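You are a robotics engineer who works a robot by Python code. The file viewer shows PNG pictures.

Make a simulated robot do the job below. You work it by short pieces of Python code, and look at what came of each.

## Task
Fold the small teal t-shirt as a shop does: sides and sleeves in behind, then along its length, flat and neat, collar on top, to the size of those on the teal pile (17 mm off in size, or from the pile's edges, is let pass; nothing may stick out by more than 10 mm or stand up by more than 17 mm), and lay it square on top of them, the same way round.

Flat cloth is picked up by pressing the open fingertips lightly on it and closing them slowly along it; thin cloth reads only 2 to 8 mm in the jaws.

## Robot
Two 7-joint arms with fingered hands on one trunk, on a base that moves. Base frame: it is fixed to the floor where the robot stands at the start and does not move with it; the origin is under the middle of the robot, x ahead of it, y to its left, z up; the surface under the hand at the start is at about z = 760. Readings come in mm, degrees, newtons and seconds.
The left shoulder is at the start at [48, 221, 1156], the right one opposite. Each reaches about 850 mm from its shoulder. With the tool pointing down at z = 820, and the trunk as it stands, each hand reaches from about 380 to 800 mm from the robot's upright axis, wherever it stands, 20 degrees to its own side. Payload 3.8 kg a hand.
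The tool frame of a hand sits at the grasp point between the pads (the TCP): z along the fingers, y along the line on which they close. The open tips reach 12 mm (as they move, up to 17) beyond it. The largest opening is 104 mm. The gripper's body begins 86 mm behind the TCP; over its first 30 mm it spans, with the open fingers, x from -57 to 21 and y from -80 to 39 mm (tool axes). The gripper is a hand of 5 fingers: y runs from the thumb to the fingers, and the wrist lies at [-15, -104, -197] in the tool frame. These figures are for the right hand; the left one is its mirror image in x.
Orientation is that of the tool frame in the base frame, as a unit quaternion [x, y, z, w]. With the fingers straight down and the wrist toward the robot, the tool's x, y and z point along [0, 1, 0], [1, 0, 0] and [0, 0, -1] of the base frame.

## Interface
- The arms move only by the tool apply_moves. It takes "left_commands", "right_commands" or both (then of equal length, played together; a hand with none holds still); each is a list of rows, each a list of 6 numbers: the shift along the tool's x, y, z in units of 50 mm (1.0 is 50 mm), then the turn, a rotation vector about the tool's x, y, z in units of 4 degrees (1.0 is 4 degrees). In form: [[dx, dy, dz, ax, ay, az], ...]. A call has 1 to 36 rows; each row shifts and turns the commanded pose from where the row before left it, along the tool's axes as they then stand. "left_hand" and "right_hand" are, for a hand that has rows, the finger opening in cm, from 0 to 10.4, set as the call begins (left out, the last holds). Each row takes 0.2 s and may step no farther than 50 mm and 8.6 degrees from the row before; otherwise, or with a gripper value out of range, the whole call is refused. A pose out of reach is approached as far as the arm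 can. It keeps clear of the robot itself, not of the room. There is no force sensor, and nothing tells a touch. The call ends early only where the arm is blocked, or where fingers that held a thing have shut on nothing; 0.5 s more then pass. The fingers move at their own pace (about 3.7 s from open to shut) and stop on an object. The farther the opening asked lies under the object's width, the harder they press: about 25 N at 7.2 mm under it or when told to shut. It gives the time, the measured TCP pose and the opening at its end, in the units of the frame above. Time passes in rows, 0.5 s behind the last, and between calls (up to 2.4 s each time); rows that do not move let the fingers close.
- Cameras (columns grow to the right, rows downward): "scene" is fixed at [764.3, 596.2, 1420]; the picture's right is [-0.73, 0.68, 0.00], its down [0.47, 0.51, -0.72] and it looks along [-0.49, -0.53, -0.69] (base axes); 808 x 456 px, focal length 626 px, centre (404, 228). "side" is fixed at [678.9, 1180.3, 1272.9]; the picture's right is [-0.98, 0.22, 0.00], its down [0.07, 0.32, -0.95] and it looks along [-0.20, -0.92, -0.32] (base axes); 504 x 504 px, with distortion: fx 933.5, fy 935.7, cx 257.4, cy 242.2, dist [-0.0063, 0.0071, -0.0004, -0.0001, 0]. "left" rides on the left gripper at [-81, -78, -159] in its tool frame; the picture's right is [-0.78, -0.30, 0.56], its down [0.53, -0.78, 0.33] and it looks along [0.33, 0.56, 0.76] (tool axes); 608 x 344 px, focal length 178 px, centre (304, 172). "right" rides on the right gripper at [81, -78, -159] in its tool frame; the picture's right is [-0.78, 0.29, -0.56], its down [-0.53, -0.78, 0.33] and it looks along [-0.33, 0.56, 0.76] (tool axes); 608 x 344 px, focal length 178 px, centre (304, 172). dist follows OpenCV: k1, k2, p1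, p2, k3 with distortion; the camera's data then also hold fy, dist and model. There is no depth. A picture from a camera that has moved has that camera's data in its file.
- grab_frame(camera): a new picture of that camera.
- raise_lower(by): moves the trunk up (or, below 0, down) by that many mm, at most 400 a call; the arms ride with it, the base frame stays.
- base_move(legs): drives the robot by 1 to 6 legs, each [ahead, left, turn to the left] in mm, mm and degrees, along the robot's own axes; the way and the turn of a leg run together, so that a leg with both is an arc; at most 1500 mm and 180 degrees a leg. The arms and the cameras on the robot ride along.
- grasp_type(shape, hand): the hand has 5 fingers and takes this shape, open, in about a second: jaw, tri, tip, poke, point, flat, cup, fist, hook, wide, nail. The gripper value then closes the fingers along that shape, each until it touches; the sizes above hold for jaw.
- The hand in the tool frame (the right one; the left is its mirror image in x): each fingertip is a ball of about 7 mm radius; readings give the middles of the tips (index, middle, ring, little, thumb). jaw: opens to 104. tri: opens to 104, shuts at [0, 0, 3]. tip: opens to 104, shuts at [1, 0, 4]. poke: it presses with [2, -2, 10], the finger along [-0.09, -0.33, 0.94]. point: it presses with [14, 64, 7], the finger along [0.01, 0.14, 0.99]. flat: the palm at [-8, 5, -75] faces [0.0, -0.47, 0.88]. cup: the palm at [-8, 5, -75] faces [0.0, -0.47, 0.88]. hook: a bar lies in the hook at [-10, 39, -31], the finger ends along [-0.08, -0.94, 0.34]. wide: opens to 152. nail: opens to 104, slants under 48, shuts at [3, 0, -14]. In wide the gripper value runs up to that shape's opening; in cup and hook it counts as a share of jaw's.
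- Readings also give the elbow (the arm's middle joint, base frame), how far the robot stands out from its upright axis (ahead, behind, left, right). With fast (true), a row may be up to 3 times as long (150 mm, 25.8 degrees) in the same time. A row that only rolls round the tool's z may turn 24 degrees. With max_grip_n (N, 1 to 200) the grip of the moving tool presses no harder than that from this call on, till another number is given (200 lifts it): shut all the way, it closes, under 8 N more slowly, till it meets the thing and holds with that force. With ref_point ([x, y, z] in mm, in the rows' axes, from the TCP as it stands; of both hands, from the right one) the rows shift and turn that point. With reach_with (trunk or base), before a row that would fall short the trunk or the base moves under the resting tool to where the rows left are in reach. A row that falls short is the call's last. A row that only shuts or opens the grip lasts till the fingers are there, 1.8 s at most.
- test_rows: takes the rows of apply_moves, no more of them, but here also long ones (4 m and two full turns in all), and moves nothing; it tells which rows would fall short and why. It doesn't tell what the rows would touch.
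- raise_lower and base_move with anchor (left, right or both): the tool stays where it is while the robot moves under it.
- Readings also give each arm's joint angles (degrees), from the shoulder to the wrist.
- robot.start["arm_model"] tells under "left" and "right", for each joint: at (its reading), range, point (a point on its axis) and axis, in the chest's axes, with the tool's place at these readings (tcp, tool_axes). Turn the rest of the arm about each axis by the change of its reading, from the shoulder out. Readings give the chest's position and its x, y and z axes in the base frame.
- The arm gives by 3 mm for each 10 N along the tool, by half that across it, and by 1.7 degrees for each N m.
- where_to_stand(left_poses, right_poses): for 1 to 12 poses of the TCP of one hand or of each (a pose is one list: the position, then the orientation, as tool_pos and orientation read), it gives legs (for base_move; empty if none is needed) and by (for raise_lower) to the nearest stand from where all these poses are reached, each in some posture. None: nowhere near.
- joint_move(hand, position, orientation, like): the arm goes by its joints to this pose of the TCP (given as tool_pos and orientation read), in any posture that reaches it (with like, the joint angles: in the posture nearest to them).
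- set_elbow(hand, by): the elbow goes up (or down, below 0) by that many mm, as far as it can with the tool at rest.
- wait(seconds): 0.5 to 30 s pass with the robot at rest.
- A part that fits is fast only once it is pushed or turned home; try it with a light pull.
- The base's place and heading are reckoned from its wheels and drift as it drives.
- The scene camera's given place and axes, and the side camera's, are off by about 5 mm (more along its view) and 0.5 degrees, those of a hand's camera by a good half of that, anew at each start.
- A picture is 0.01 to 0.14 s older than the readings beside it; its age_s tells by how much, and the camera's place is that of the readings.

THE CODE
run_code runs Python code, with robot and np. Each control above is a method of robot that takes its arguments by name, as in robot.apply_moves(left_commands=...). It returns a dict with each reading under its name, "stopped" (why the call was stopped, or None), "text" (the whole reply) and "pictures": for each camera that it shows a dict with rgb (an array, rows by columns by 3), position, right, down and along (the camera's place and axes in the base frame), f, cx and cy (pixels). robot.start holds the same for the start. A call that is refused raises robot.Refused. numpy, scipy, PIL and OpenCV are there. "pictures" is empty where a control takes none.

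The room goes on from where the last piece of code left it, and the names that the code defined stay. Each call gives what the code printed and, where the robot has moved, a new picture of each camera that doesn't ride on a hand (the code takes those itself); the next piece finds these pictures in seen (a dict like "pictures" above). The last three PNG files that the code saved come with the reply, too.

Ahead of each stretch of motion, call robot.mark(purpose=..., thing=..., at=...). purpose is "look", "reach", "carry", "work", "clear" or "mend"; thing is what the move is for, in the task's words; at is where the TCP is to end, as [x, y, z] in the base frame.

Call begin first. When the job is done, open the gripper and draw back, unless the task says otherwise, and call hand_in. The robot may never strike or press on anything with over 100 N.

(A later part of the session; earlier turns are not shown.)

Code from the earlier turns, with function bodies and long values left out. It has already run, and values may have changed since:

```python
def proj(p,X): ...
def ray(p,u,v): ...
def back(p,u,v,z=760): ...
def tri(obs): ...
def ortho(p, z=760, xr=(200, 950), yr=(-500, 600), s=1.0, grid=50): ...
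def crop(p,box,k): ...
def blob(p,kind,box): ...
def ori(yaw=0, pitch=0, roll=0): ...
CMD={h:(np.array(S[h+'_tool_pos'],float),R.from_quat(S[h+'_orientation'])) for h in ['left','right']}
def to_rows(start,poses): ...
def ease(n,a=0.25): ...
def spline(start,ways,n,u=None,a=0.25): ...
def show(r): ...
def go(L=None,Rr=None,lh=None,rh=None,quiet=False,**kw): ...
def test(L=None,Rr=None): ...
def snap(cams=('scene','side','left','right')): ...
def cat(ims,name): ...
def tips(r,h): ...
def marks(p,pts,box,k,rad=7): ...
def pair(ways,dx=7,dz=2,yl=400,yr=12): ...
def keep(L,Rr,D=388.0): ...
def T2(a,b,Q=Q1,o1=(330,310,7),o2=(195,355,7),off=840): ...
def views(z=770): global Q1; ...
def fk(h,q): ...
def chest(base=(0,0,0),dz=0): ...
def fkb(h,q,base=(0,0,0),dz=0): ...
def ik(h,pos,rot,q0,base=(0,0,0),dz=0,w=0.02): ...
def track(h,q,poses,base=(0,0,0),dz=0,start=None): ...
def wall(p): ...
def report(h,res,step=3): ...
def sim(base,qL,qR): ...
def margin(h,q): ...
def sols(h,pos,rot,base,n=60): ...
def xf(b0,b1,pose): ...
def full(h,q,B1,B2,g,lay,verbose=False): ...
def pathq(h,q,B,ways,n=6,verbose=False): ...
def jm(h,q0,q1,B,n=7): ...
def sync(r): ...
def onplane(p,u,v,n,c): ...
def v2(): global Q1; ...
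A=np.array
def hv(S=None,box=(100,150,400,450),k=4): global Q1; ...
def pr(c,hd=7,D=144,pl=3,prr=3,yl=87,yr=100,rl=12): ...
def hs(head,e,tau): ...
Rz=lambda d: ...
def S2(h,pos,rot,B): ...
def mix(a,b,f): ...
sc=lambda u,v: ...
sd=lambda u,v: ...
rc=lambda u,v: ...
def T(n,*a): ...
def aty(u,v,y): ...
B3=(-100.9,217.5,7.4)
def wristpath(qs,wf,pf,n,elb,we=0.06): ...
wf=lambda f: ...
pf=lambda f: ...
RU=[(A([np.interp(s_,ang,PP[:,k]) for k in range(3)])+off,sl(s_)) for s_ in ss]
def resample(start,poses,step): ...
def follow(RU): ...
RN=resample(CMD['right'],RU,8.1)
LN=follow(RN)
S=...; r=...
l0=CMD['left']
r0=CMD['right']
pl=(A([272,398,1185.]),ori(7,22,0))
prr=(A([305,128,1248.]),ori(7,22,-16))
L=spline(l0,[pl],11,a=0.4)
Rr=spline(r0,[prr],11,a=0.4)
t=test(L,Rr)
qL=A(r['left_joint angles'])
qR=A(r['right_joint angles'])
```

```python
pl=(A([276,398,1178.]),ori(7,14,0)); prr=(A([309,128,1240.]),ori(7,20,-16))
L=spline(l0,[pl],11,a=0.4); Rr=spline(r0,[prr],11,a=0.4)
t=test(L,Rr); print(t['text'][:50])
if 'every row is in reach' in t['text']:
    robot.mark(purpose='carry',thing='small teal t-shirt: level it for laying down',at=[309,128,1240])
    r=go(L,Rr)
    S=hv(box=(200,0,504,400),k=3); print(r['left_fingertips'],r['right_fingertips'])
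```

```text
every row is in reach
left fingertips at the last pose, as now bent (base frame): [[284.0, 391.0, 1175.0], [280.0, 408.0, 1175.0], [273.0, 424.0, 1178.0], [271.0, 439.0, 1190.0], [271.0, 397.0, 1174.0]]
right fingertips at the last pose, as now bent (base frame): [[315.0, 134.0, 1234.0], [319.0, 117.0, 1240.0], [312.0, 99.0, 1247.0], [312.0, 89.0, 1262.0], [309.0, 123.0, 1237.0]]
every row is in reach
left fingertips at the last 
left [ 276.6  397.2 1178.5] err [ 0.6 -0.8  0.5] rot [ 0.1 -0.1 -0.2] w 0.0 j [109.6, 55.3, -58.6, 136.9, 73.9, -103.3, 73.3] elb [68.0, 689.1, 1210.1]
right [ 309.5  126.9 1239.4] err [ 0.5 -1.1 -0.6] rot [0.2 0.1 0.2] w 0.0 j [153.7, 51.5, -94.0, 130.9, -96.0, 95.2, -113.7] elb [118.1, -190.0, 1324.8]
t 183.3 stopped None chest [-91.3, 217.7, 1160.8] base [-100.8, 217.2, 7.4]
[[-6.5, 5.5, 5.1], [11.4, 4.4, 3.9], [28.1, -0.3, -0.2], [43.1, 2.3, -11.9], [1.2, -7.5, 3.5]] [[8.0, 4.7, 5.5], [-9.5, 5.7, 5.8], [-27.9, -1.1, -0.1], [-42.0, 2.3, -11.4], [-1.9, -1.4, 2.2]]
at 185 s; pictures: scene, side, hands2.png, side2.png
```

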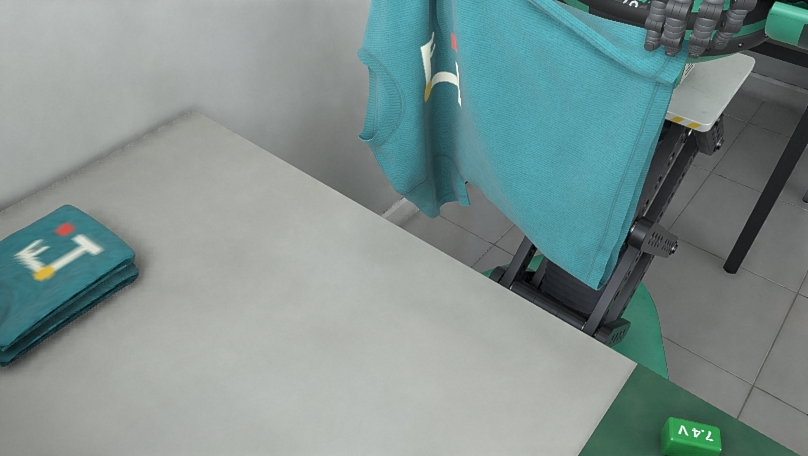

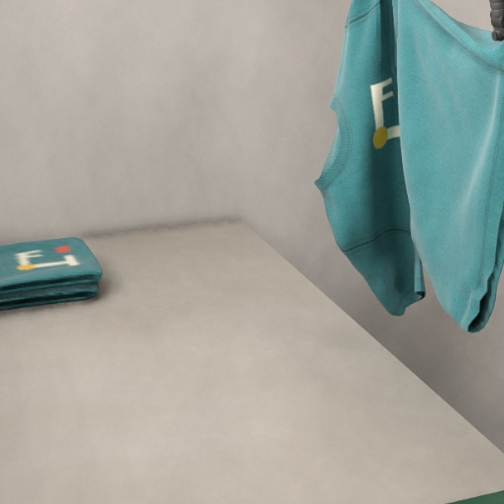

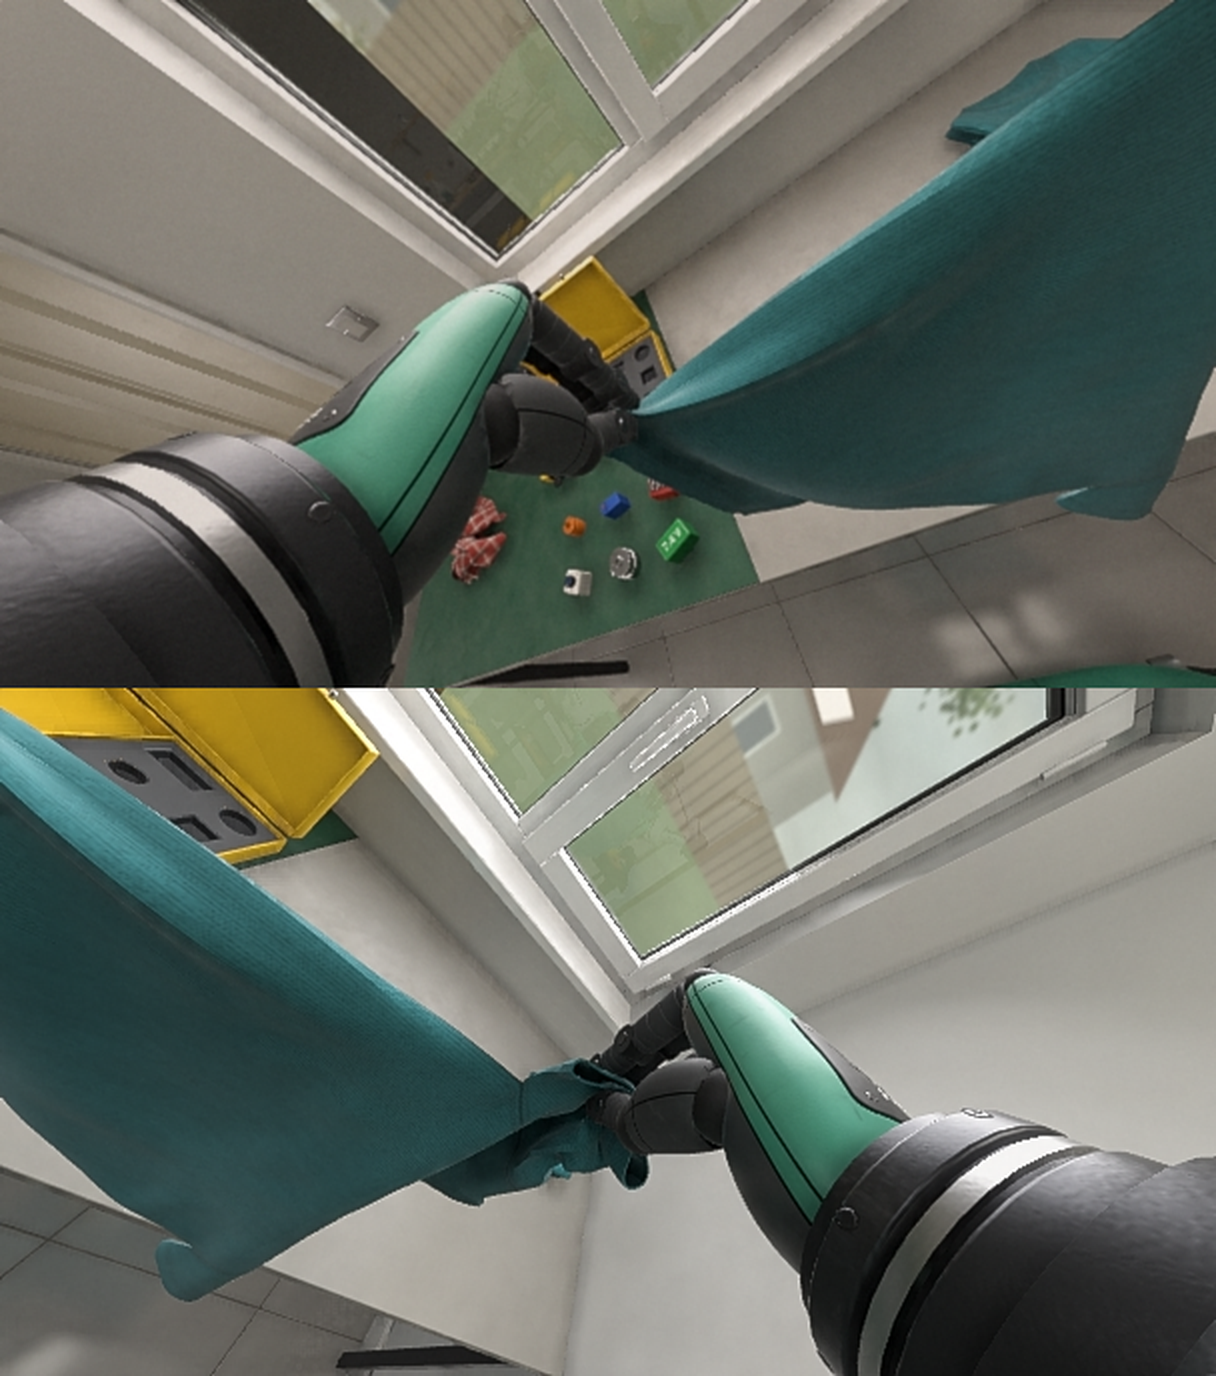

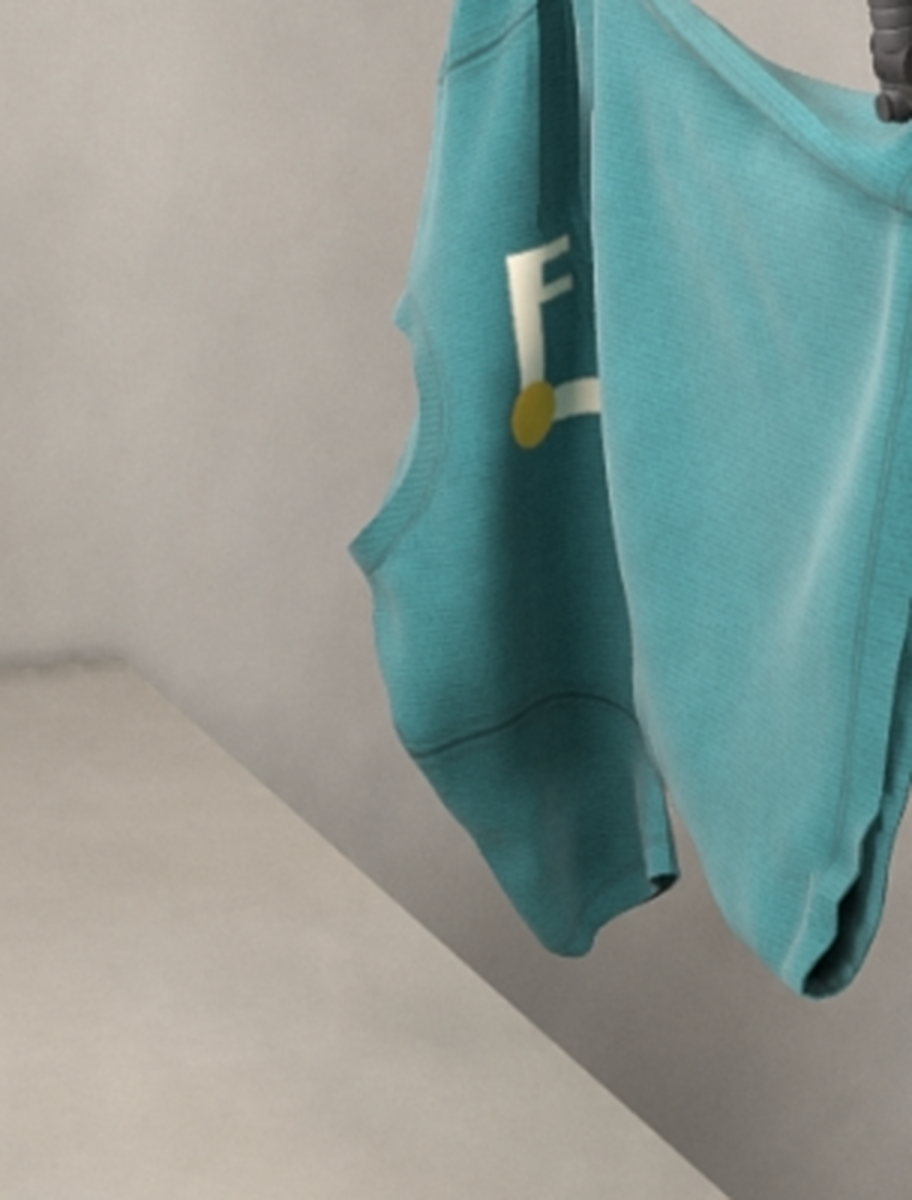

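```python
l0=CMD['left']; r0=CMD['right']
pl=(A([262,368,1226.]),ori(17,12,-4)); prr=(A([324,91,1232.]),ori(-24,20,-6))
L=spline(l0,[pl],9,a=0.4); Rr=spline(r0,[prr],9,a=0.4)
print([round(np.linalg.norm(a[0]-b[0])) for a,b in zip(L,Rr)])
t=test(L,Rr); print(t['text'][:50])
if 'every row is in reach' in t['text']:
    r=go(L,Rr)
    S=hv(box=(200,0,504,400),k=3); print(r['left_fingertips'],r['right_fingertips'])
```

```text
[279, 279, 279, 279, 280, 281, 282, 284, 284]
every row is in reach
left fingertips at the last pose, as now bent (base frame): [[270.0, 362.0, 1223.0], [264.0, 378.0, 1222.0], [255.0, 393.0, 1224.0], [250.0, 408.0, 1235.0], [257.0, 365.0, 1222.0]]
right fingertips at the last pose, as now bent (base frame): [[334.0, 93.0, 1228.0], [328.0, 77.0, 1230.0], [313.0, 64.0, 1234.0], [307.0, 53.0, 1248.0], [323.0, 88.0, 1229.0]]
every row is in reach
left fingertips at the last 
left [ 262.4  366.2 1226.2] err [ 0.4 -1.8  0.2] rot [ 0.1 -0.2 -0.1] w 0.0 j [130.5, 46.7, -70.6, 128.6, 85.0, -107.1, 88.5] elb [73.0, 657.0, 1284.0]
right [ 324.8   89.5 1231. ] err [ 0.8 -1.5 -1. ] rot [0.  0.1 0.1] w 0.0 j [154.2, 45.5, -100.3, 125.6, -96.3, 111.0, -87.0] elb [127.0, -165.9, 1341.0]
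t 188.0 stopped None chest [-91.5, 217.7, 1160.7] base [-100.8, 217.2, 7.4]
[[-6.5, 5.5, 5.1], [11.4, 4.4, 3.9], [28.1, -0.3, -0.2], [43.1, 2.3, -11.9], [1.2, -7.5, 3.5]] [[8.0, 4.7, 5.5], [-9.5, 5.7, 5.8], [-27.9, -1.1, -0.1], [-42.0, 2.3, -11.4], [-1.9, -1.4, 2.2]]
at 189 s; pictures: scene, side, hands2.png, side2.png
```

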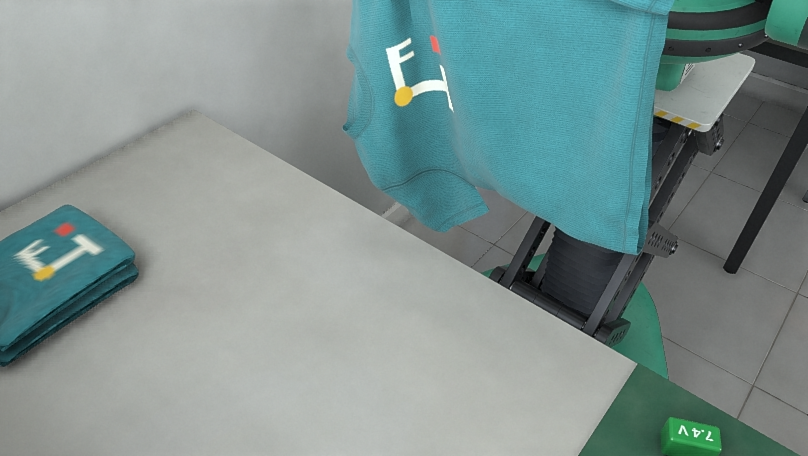

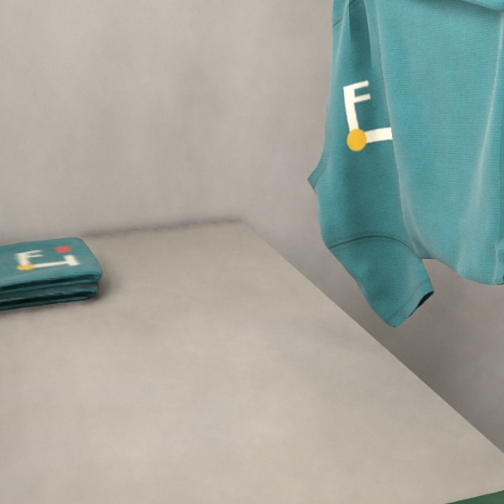

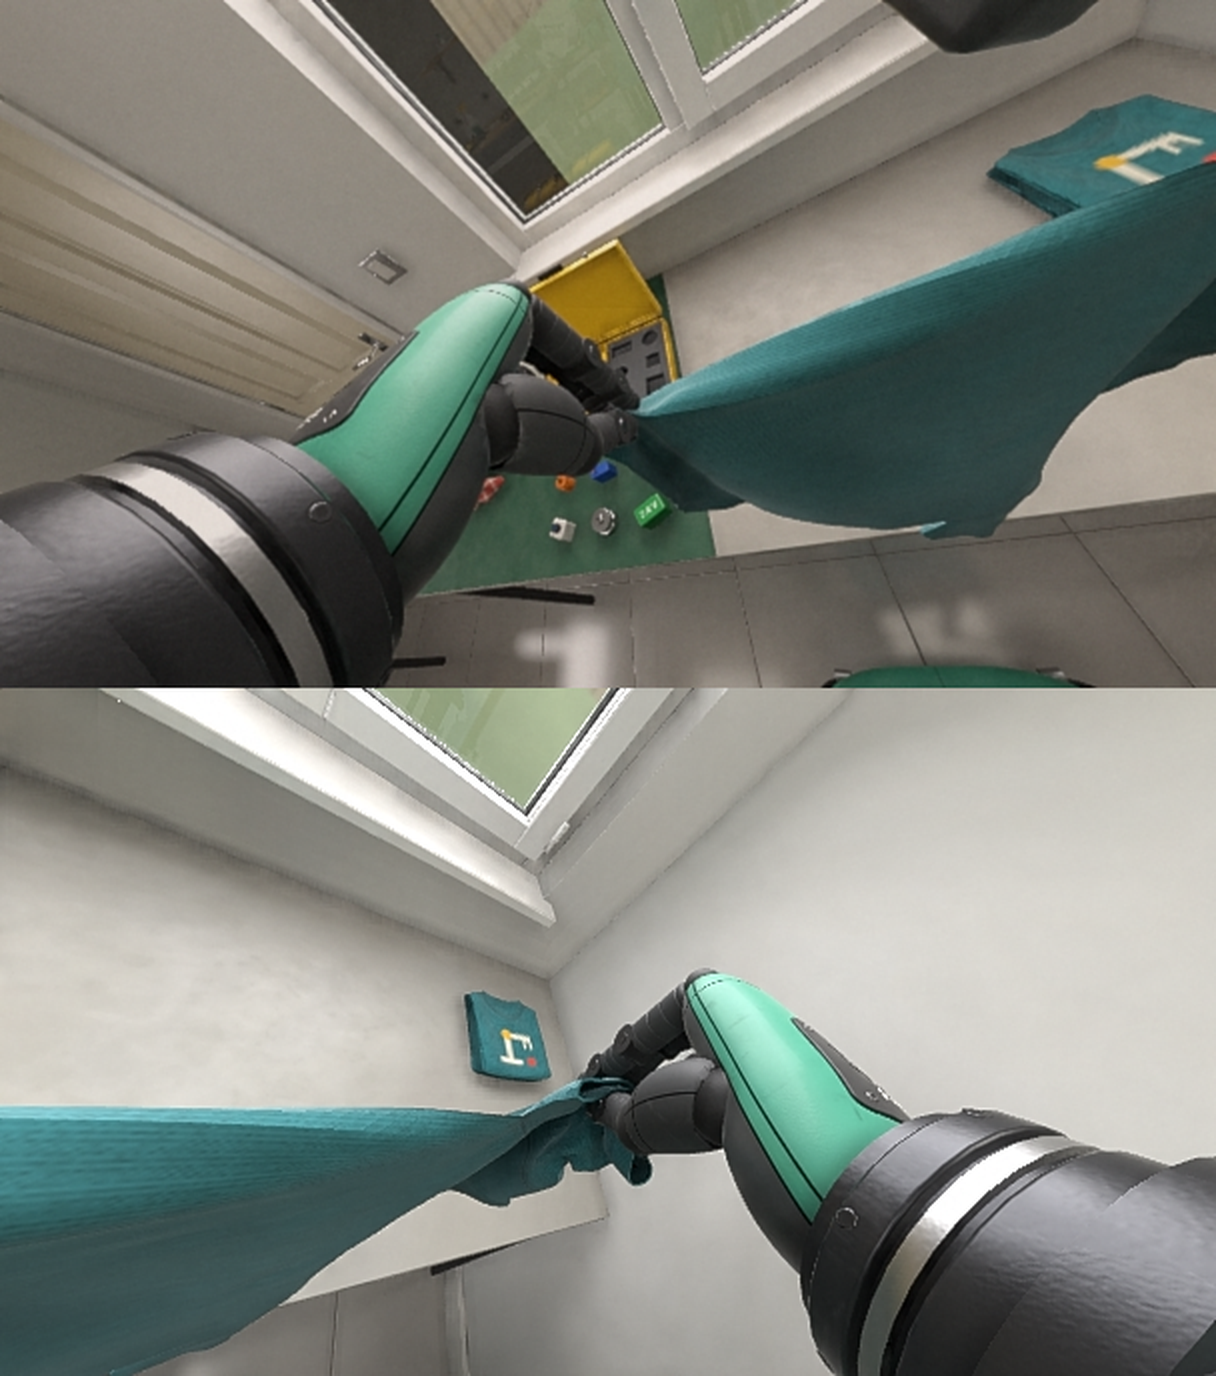

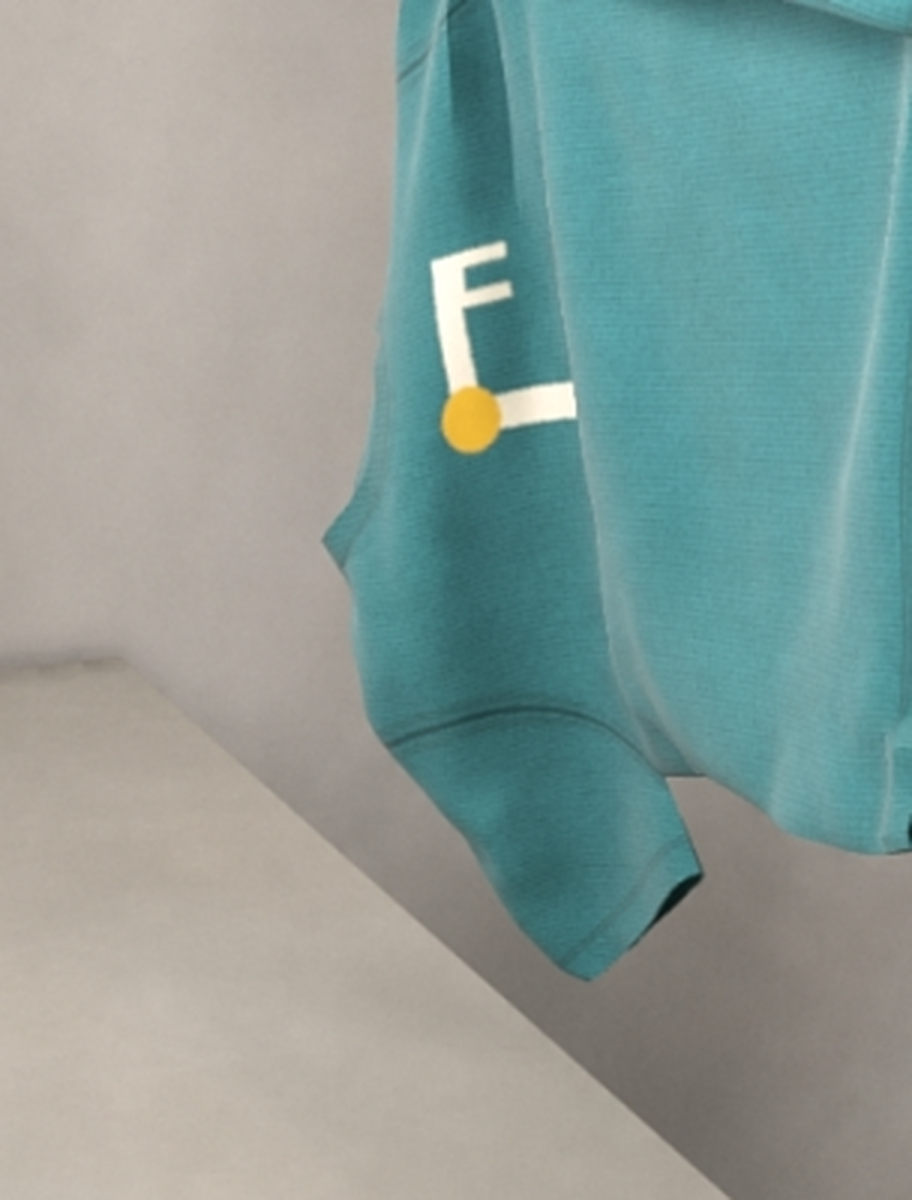

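```python
for nm,a,b in (('tip',(396,326),(443,231)),('collarL',(307,180),(343,127)),('shoulderL',(330,248),(383,191)),('dot',(357,140),(403,96)),('cufflow',(434,292),(489,210)),('hem',(501,283),(638,253)),('armpit',(422,259),(477,187)),('shoulderR',(333,26),(351,0))):
    T(nm,(S['side'],*a),(S['scene'],*b))
```

```text
tip [275. 159. 789.] [[-1.2, 0.8], [0.8, -1.0]]
collarL [365.  57. 959.] [[0.1, -0.1], [-0.1, 0.1]]
shoulderL [353. 119. 885.] [[-1.2, 0.9], [0.9, -1.1]]
dot [ 326.  129. 1024.] [[-1.5, 1.4], [1.2, -1.8]]
cufflow [254. 220. 857.] [[-1.3, 0.9], [0.9, -1.1]]
hem [281. 434. 954.] [[-0.3, 0.1], [0.2, -0.2]]
armpit [265. 204. 894.] [[-1.2, 1.0], [0.8, -1.1]]
shoulderR [ 356.   91. 1146.] [[-8.1, 8.5], [7.4, -11.3]]
at 189 s; pictures: none, as the robot has not moved
```

```python
l0=CMD['left']; r0=CMD['right']
d=A([np.cos(np.radians(11)),np.sin(np.radians(11)),0])
HXR=[(436,6),(395,48),(340,124),(275,204),(205,274),(148,328),(98,374)]
HXL=[(431,6),(390,50),(332,130),(262,218),(185,300),(112,366),(52,412)]
yR=[-23,-19,-12,-5,1,5,6]; pR=[20,22,27,33,39,43,45]; rR=[-6,-6,-7,-8,-9,-10,-10]
yL=[17,16,14,11,8,6,5]; pL=[12,15,21,28,34,38,40]
WL=[];WR=[]
for i in range(7):
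    p=l0[0]+d*HXL[i][1]; p[2]=759+HXL[i][0]; q=r0[0]+d*HXR[i][1]; q[2]=759+HXR[i][0]
    WL.append((p,ori(yL[i],pL[i],-3))); WR.append((q,ori(yR[i],pR[i],rR[i]))); print(p.round(),q.round(),round(np.linalg.norm(p-q)))
s=np.r_[0,np.cumsum([np.linalg.norm(b[0]-a[0]) for a,b in zip([l0]+WL,WL)])]; s/=s[-1]
L=spline(l0,WL,28,u=list(s)); Rr=spline(r0,WR,28,u=list(s))
t=test(L,Rr); print(t['text'][:400])
qL=A(r['left_joint angles']); qR=A(r['right_joint angles'])
print(pathq('right',qR,B3,[r0]+WR[::2],n=6,verbose=True)); print(pathq('left',qL,B3,[l0]+WL[::2],n=6,verbose=True))
if 'every row is in reach' in t['text']:
    robot.mark(purpose='work',thing='small teal t-shirt: lay it flat, face down',at=list(Rr[-1][0].round()))
    r=go(L,Rr)
    S=hv(box=(0,200,504,504),k=3); print(r['left_fingertips'],r['right_fingertips'])
```

```text
[ 268.  369. 1190.] [ 330.   92. 1195.] 284
[ 311.  378. 1149.] [ 371.  100. 1154.] 284
[ 390.  393. 1091.] [ 446.  115. 1099.] 284
[ 476.  410. 1021.] [ 524.  130. 1034.] 284
[556. 425. 944.] [593. 143. 964.] 285
[621. 438. 871.] [646. 154. 907.] 288
[666. 447. 811.] [691. 162. 857.] 289
right hand would fall short: row 20, 21, 22, 23, 25 (row 20: joint 3, 5 at its end (1 is at the shoulder); short by 11.0 mm and 2.0 degrees; another posture of the arm reaches the last pose; with reach_with the robot looks for a place from which the rows are in reach)
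left fingertips at the last pose, as now bent (base frame): [[675.0, 440.0, 811.0], [672.0, 456.0, 810.0], [665.0, 473.0, 810.0], [657.0, 488.0, 819.0], [664.0, 445.0, 804.0]]
right fingertips at the last pose, as now bent (base frame): [[698.0, 169.0, 855.0], [701.0, 152.0, 858.0], [694.0, 133.0, 860.0], [689.0, 121.0, 873.0], [692.0, 158.0, 854.0]]
right hand would fall short: row 20, 21, 22, 23, 25 (row 20: joint 3, 5 at its end (1 is at the shoulder); short by 11.0 mm and 2.0 degrees; another posture of the arm reaches the last pose; with reach_with the robot looks for a place from which the rows are in reach)
left fingertips at the last pose, as now bent (base frame): [[675.0, 440.0, 811.0], [672.0, 456.0, 810.0], [665.0, 473.0, 810.0], [
   [ 151   47 -103  130 -100  108  -83] e0.0 elb [ 135 -169 1331] wr [ 178  158 1345]
   [ 138   45 -117  126 -130   88  -84] e0.0 elb [ 179 -158 1291] wr [ 267  153 1228]
   [ 126   23 -145   99 -162   59  -58] e2.0 elb [ 239  -63 1266] wr [ 388  141 1055]
   [ 100    7 -145   54 -162   43  -59] e30.0 elb [ 267   23 1146] wr [491 169 953]
(2, 30.0, 266, 1145)
   [ 127   48  -74  133   81 -105   91] e0.0 elb [  74  663 1271] wr [ 124  350 1360]
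   [113  51 -90 129  48 -86  88] e0.0 elb [  89  675 1213] wr [ 221  374 1237]
   [  94   41 -103   97    8  -54   98] e0.0 elb [ 132  642 1133] wr [ 359  418 1048]
   [  75   15 -101   41  -27  -27  127] e0.0 elb [ 175  526 1042] wr [459 448 894]
(8, 0.0, 956, 1042)
at 189 s; pictures: scene, side
```

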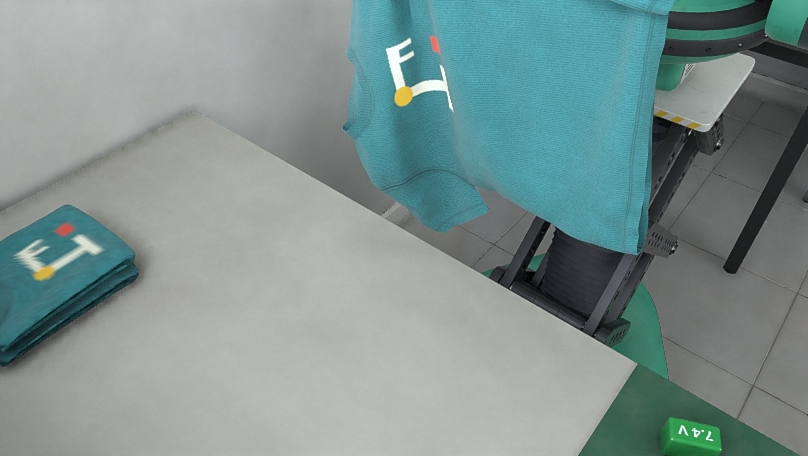

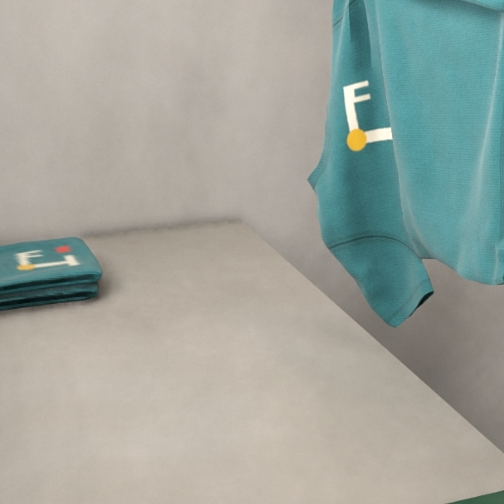

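```python
res=[]
for ye in (-40,-25,-10):
  for pe in (25,35,45):
    for re_ in (-6,10,25):
        W=[(WR[i][0],ori(-24+(ye+24)*f,20+(pe-20)*f,-6+(re_+6)*f)) for i,f in ((1,.1),(2,.3),(3,.55),(4,.75),(5,.9),(6,1))]
        ps=spline(r0,W,14); x=track('right',qR,ps,B3)
        res.append((max(float(e) for q,e,p in x),min(margin('right',q) for q,e,p in x),ye,pe,re_,x[-1][0].round(0).tolist()))
for z in sorted(res,key=lambda z:(round(z[0]),-z[1]))[:12]: print(np.round(z[0],1),np.round(z[1]),z[2:])
```

```text
0.0 5.0 (-10, 25, 10, [95.0, 16.0, -122.0, 53.0, -150.0, 40.0, -68.0])
0.0 5.0 (-25, 25, 25, [93.0, 14.0, -121.0, 53.0, -153.0, 49.0, -46.0])
0.0 5.0 (-10, 35, -6, [94.0, 9.0, -129.0, 50.0, -157.0, 51.0, -70.0])
0.0 5.0 (-10, 25, -6, [95.0, 8.0, -125.0, 45.0, -141.0, 46.0, -86.0])
0.0 5.0 (-25, 45, 10, [87.0, -0.0, -131.0, 37.0, -159.0, 64.0, -48.0])
0.0 5.0 (-25, 35, 10, [91.0, 4.0, -127.0, 43.0, -152.0, 58.0, -55.0])
0.0 5.0 (-25, 25, 10, [93.0, 7.0, -123.0, 43.0, -141.0, 53.0, -67.0])
0.0 5.0 (-40, 25, 25, [90.0, 3.0, -122.0, 38.0, -143.0, 60.0, -47.0])
0.0 5.0 (-40, 35, 25, [84.0, -6.0, -125.0, 24.0, -148.0, 63.0, -43.0])
0.0 5.0 (-25, 45, -6, [84.0, -7.0, -134.0, 25.0, -153.0, 61.0, -67.0])
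0.0 5.0 (-25, 35, -6, [87.0, -5.0, -129.0, 26.0, -143.0, 58.0, -77.0])
0.4 5.0 (-25, 25, -6, [85.0, -10.0, -122.0, 12.0, -131.0, 52.0, -95.0])
at 189 s; pictures: none, as the robot has not moved
```

```python
fs=[.03,.1,.3,.55,.75,.9,1]
WR=[(WR[i][0],ori(-24+10*f,20+12*f,-6+6*f)) for i,f in enumerate(fs)]
L=spline(l0,WL,28,u=list(s)); Rr=spline(r0,WR,28,u=list(s))
t=test(L,Rr); print(t['text'][:200])
if 'every row is in reach' in t['text']:
    robot.mark(purpose='work',thing='small teal t-shirt: lay it flat, face down',at=list(Rr[-1][0].round()))
    r=go(L,Rr)
    S=hv(box=(0,200,504,504),k=3); print(r['left_fingertips'],r['right_fingertips'])
```

```text
every row is in reach
left fingertips at the last pose, as now bent (base frame): [[675.0, 440.0, 811.0], [672.0, 456.0, 810.0], [665.0, 473.0, 810.0], [657.0, 488.0, 819.0], [664.0, 445.0, 804.0]]
right fingertips at the last pose, as now bent (base frame): [[700.0, 167.0, 854.0], [697.0, 149.0, 855.0], [684.0, 134.0, 856.0], [677.0, 121.0, 867.0], [690.0, 159.0, 853.0]]
every row is in reach
left fingertips at the last pose, as now bent (base frame): [[675.0, 440.0, 811.0], [672.0, 456.0, 810.0], [665.0, 473.0, 810.0], [657.0, 488.0, 819.0], [664.0, 445.0, 804.0]]
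ri
left [666.3 445.4 810.4] err [-0.1 -1.2 -0.6] rot [-0.1  0.2  0.1] w 0.0 j [75.5, 16.3, -99.9, 43.1, -26.2, -28.0, 124.9] elb [176.0, 530.1, 1042.1]
right [690.8 161.3 856.1] err [-0.3 -1.1 -0.9] rot [0.  0.  0.1] w 0.0 j [94.7, 9.4, -127.2, 50.1, -152.1, 51.3, -67.7] elb [268.0, 17.1, 1121.9]
t 194.8 stopped None chest [-91.0, 218.0, 1159.6] base [-100.8, 217.2, 7.4]
[[-6.5, 5.5, 5.1], [11.4, 4.4, 3.9], [28.1, -0.3, -0.2], [43.1, 2.3, -11.9], [1.2, -7.5, 3.5]] [[8.0, 4.7, 5.5], [-9.5, 5.7, 5.8], [-27.9, -1.1, -0.1], [-42.0, 2.3, -11.4], [-1.9, -1.4, 2.2]]
at 195 s; pictures: scene, side, hands2.png, side2.png
```

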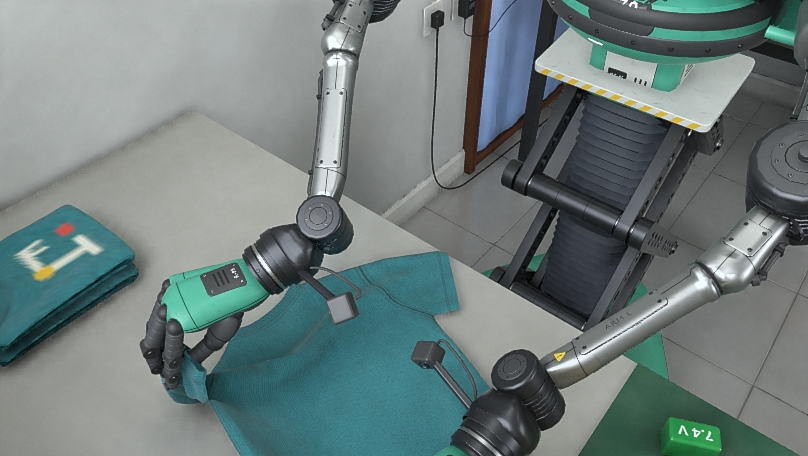

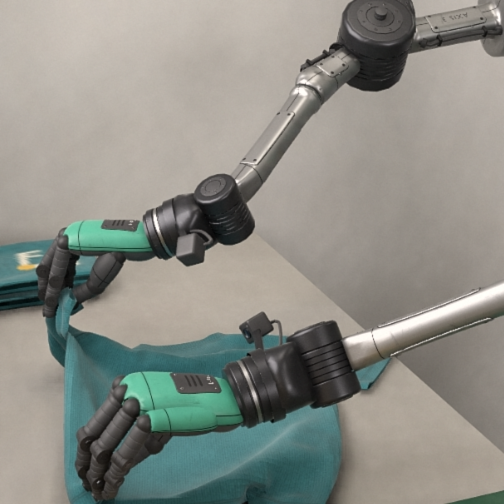

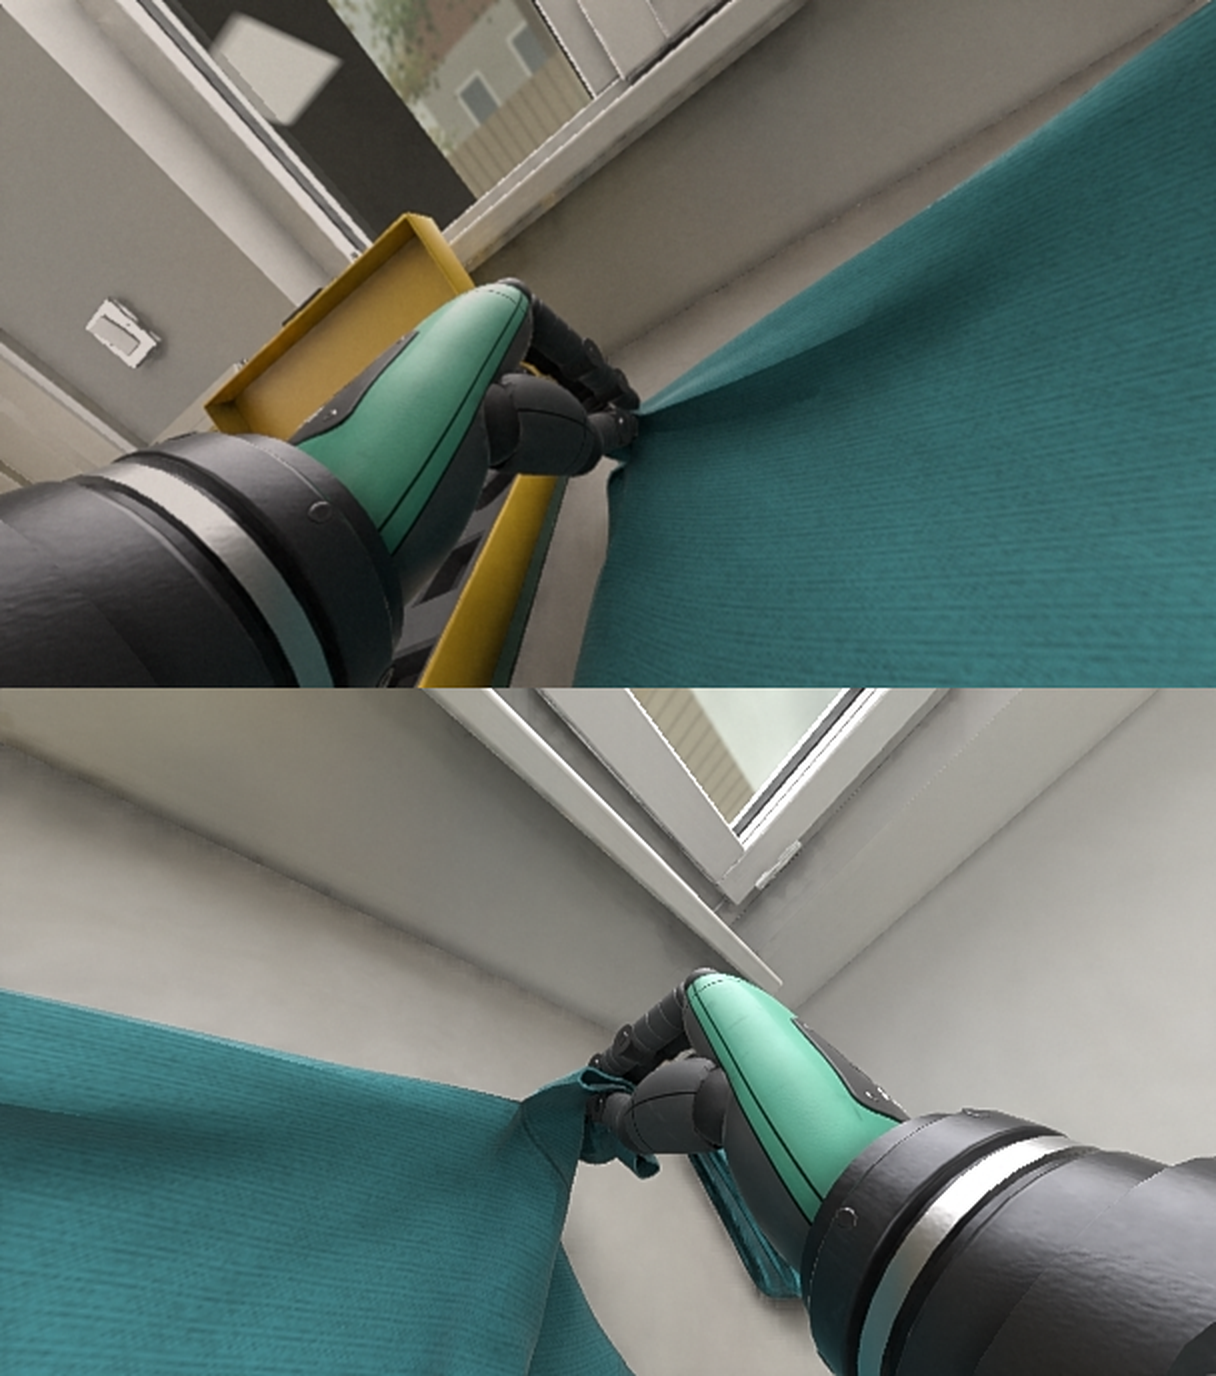

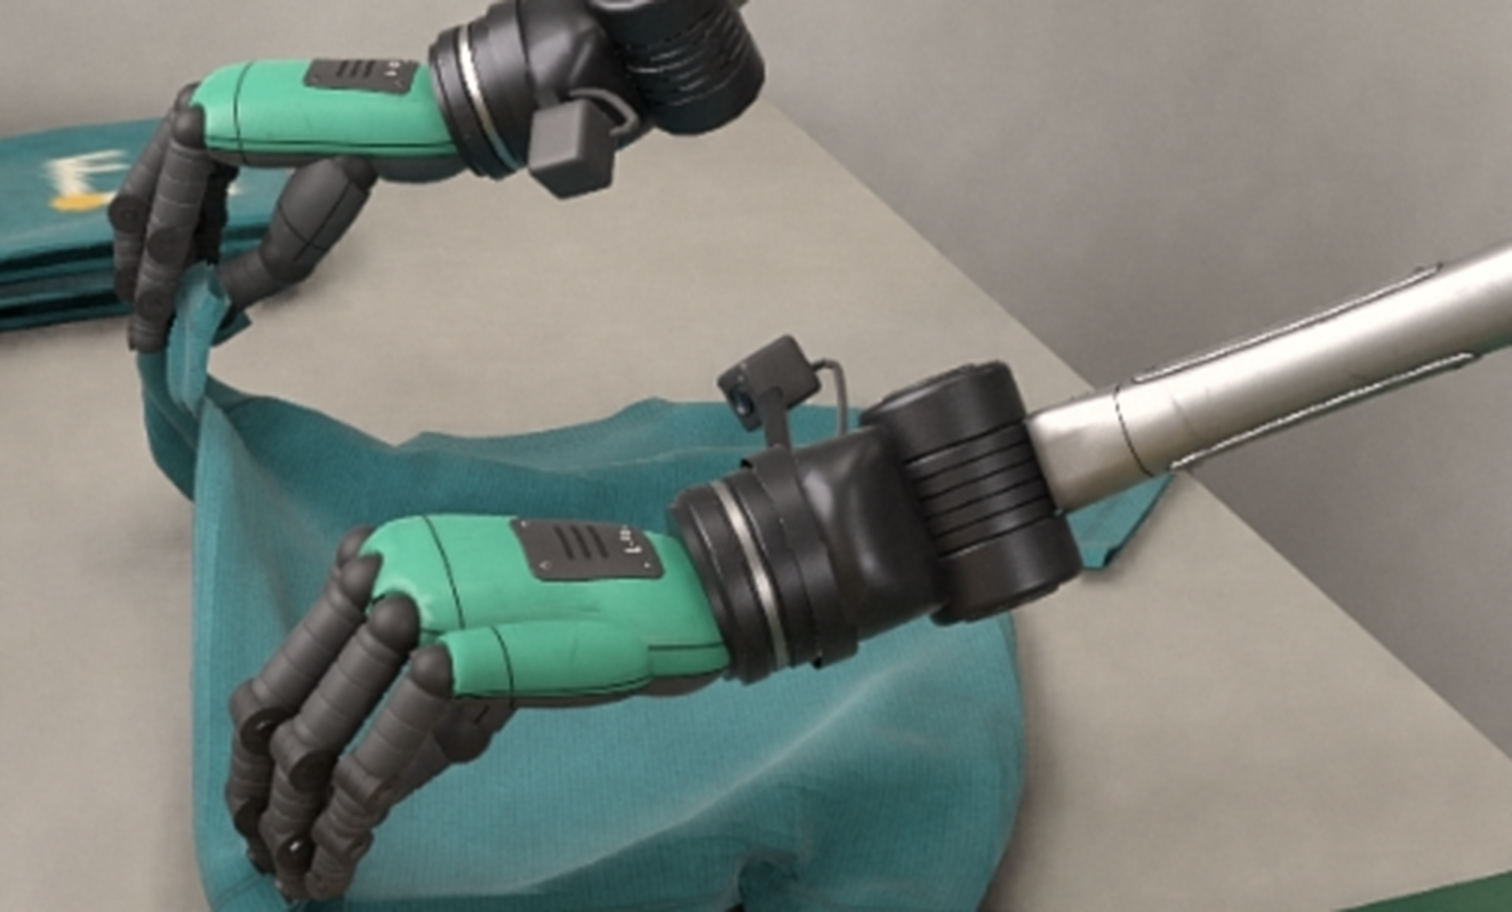

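```python
LAY3=S
ims=[ortho(S[c],z=763,xr=(250,780),yr=(-30,560),s=1.35,grid=50) for c in ('scene','side')]
cat(ims,'/tmp/o.png')
crop(S['side'],(150,380,400,504),6).save('/tmp/c.png')
crop(S['scene'],(130,220,600,456),3).save('/tmp/b.png')
```

```text
at 195 s; pictures: o.png, c.png, b.png
```

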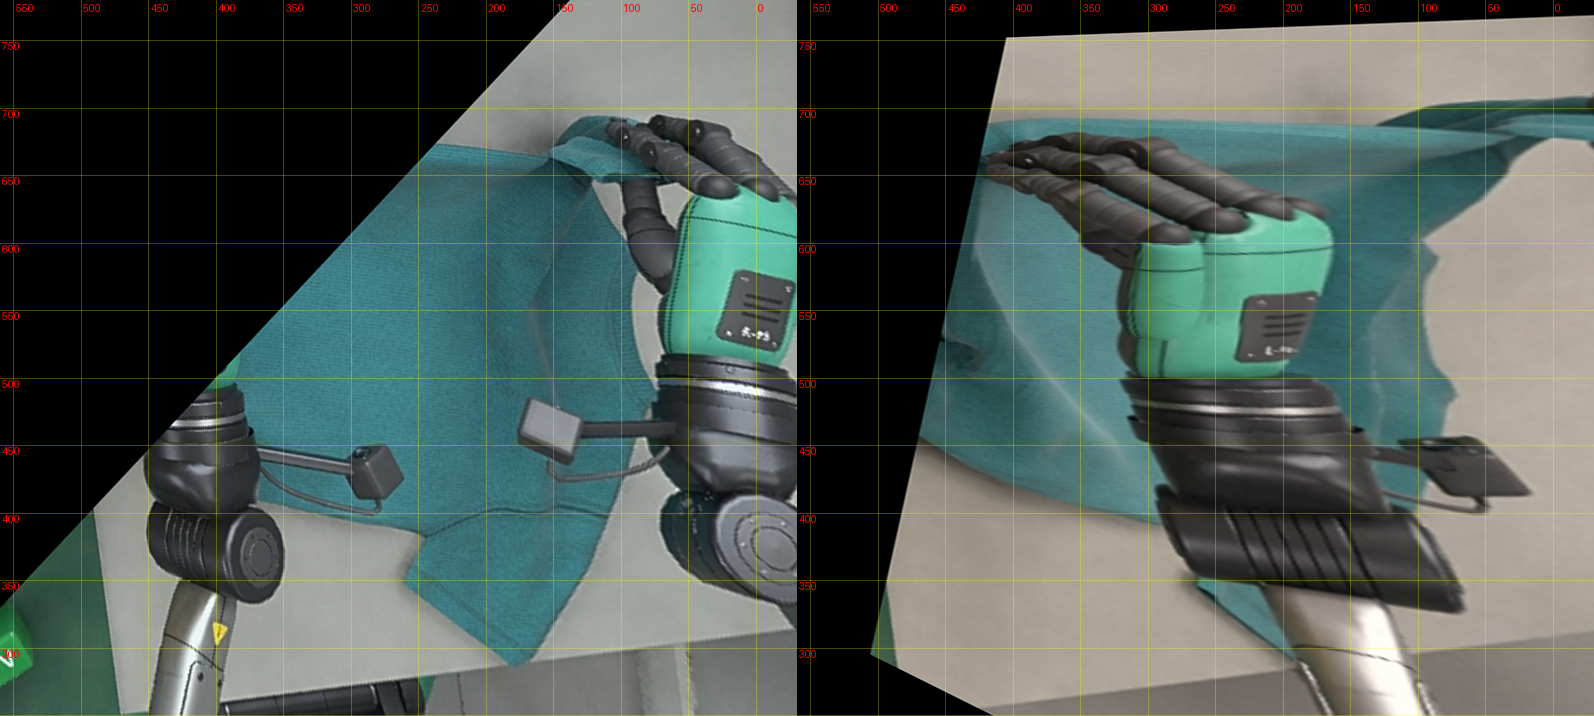

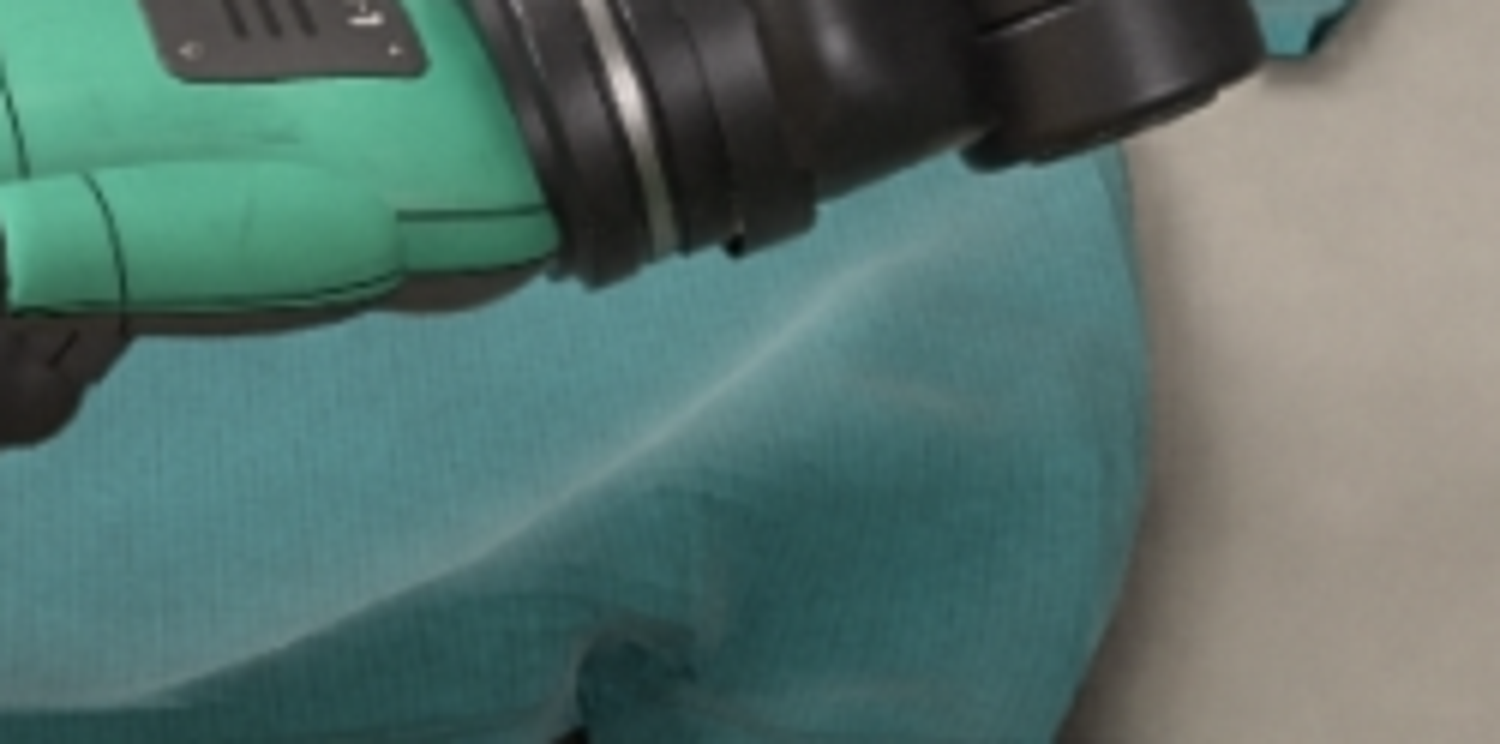

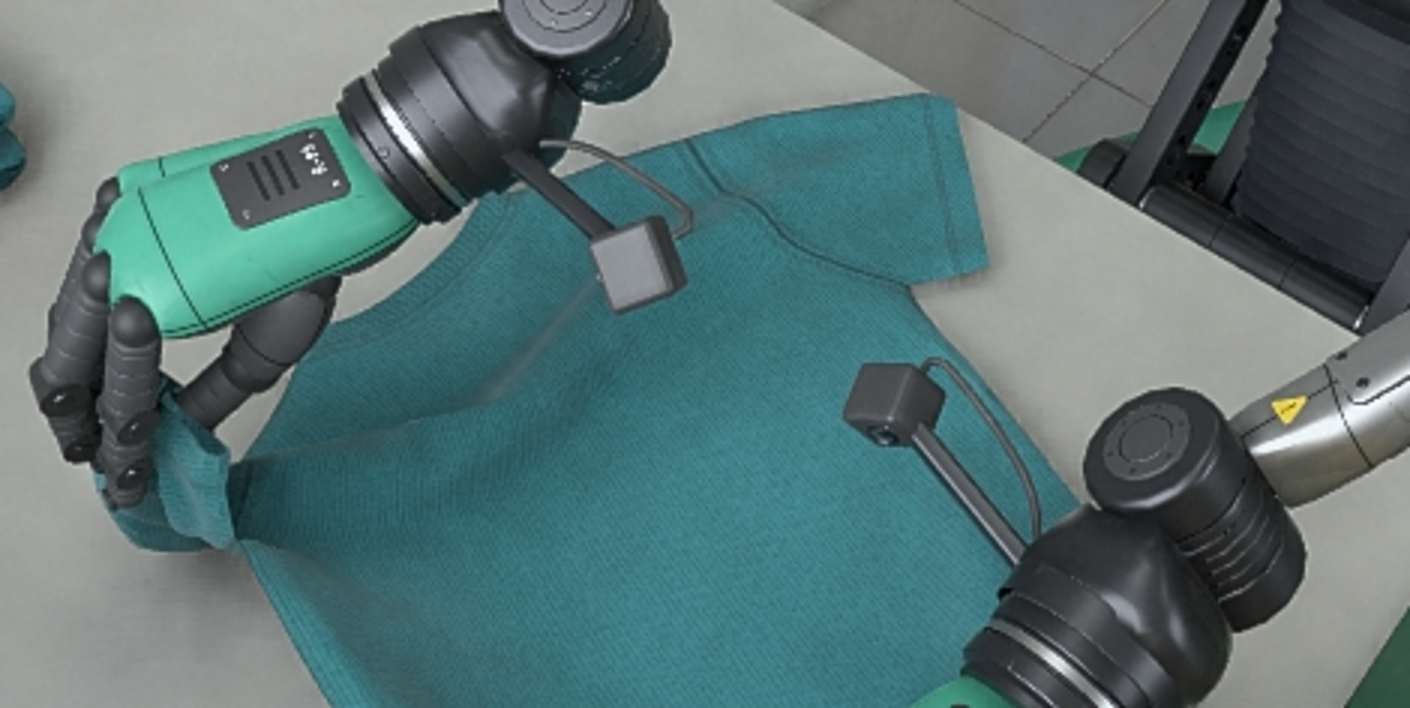

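```python
l1=CMD['left']; r1=CMD['right']
WLb=[WL[5],WL[4],WL[3],WL[2],(A([285,373,1172.]),ori(16,13,-3))]; WRb=[WR[5],WR[4],WR[3],WR[2],(A([347,96,1178.]),ori(-22,21,-5))]
s2=np.r_[0,np.cumsum([np.linalg.norm(b[0]-a[0]) for a,b in zip([l1]+WLb,WLb)])]; s2/=s2[-1]
L=spline(l1,WLb,19,u=list(s2)); Rr=spline(r1,WRb,19,u=list(s2))
t=test(L,Rr); print(t['text'][:100])
if 'every row is in reach' in t['text']:
    robot.mark(purpose='mend',thing='small teal t-shirt: lift it to draw it flat over the table edge',at=[212,-24,1178])
    r=go(L,Rr)
    if r['stopped'] is None:
        r=robot.base_move(legs=[[-148,-101,0]]); sync(r); show(r)
    S=hv(box=(200,0,504,400),k=3); print(r['left_fingertips'],r['right_fingertips'])
```

```text
every row is in reach
left fingertips at the last pose, as now bent (base frame): [[293.0, 367.0, 1169.0], [287.0, 383.0, 1168.0], [278.0, 398.0, 1171.0], [273.0, 413.0, 1182.0], [280.0, 370.0, 1167.0]]
right fingertips at the last pose, as now bent (base frame): [[357.0, 99.0, 1174.0], [351.0, 82.0, 1176.0], [336.0, 69.0, 1180.0], [330.0, 58.0, 1193.0], [346.0, 93.0, 1175.0]]
every row is in reach
left fingertips at the last pose, as now bent (base frame): [[293.0, 367.0, 11
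left [ 285.2  371.6 1172.1] err [ 0.2 -1.4  0.1] rot [ 0.1 -0.2 -0.3] w 0.0 j [126.1, 49.7, -77.1, 134.1, 76.7, -101.2, 89.5] elb [73.2, 668.1, 1262.0]
right [ 347.4   95.2 1177.5] err [ 0.4 -0.8 -0.5] rot [ 0.1 -0.2  0.2] w 0.0 j [149.7, 46.9, -105.5, 131.1, -104.0, 105.1, -81.8] elb [141.0, -170.0, 1325.0]
t 199.2 stopped None chest [-91.5, 217.8, 1160.6] base [-100.8, 217.2, 7.4]
left [ 152.5  254.  1172. ] err [0. 0. 0.] rot [0. 0. 0.] w 0.0 j [126.1, 49.4, -77.2, 133.8, 76.7, -101.6, 89.9] elb [-59.0, 549.1, 1262.8]
right [ 215.   -21.3 1177.4] err [0. 0. 0.] rot [0. 0. 0.] w 0.0 j [149.7, 46.9, -105.5, 131.1, -104.0, 105.1, -81.8] elb [8.9, -288.0, 1325.0]
t 201.6 stopped None chest [-224.4, 100.3, 1160.8] base [-234.9, 97.8, 7.6]
[[-6.4, 3.9, 4.5], [11.4, 4.4, 3.9], [28.1, -0.3, -0.2], [43.1, 2.3, -11.9], [1.2, -7.5, 3.5]] [[8.0, 4.7, 5.5], [-9.5, 5.7, 5.8], [-27.9, -1.1, -0.1], [-42.0, 2.3, -11.4], [-1.9, -1.4, 2.2]]
at 203 s; pictures: scene, side, hands2.png, side2.png
```

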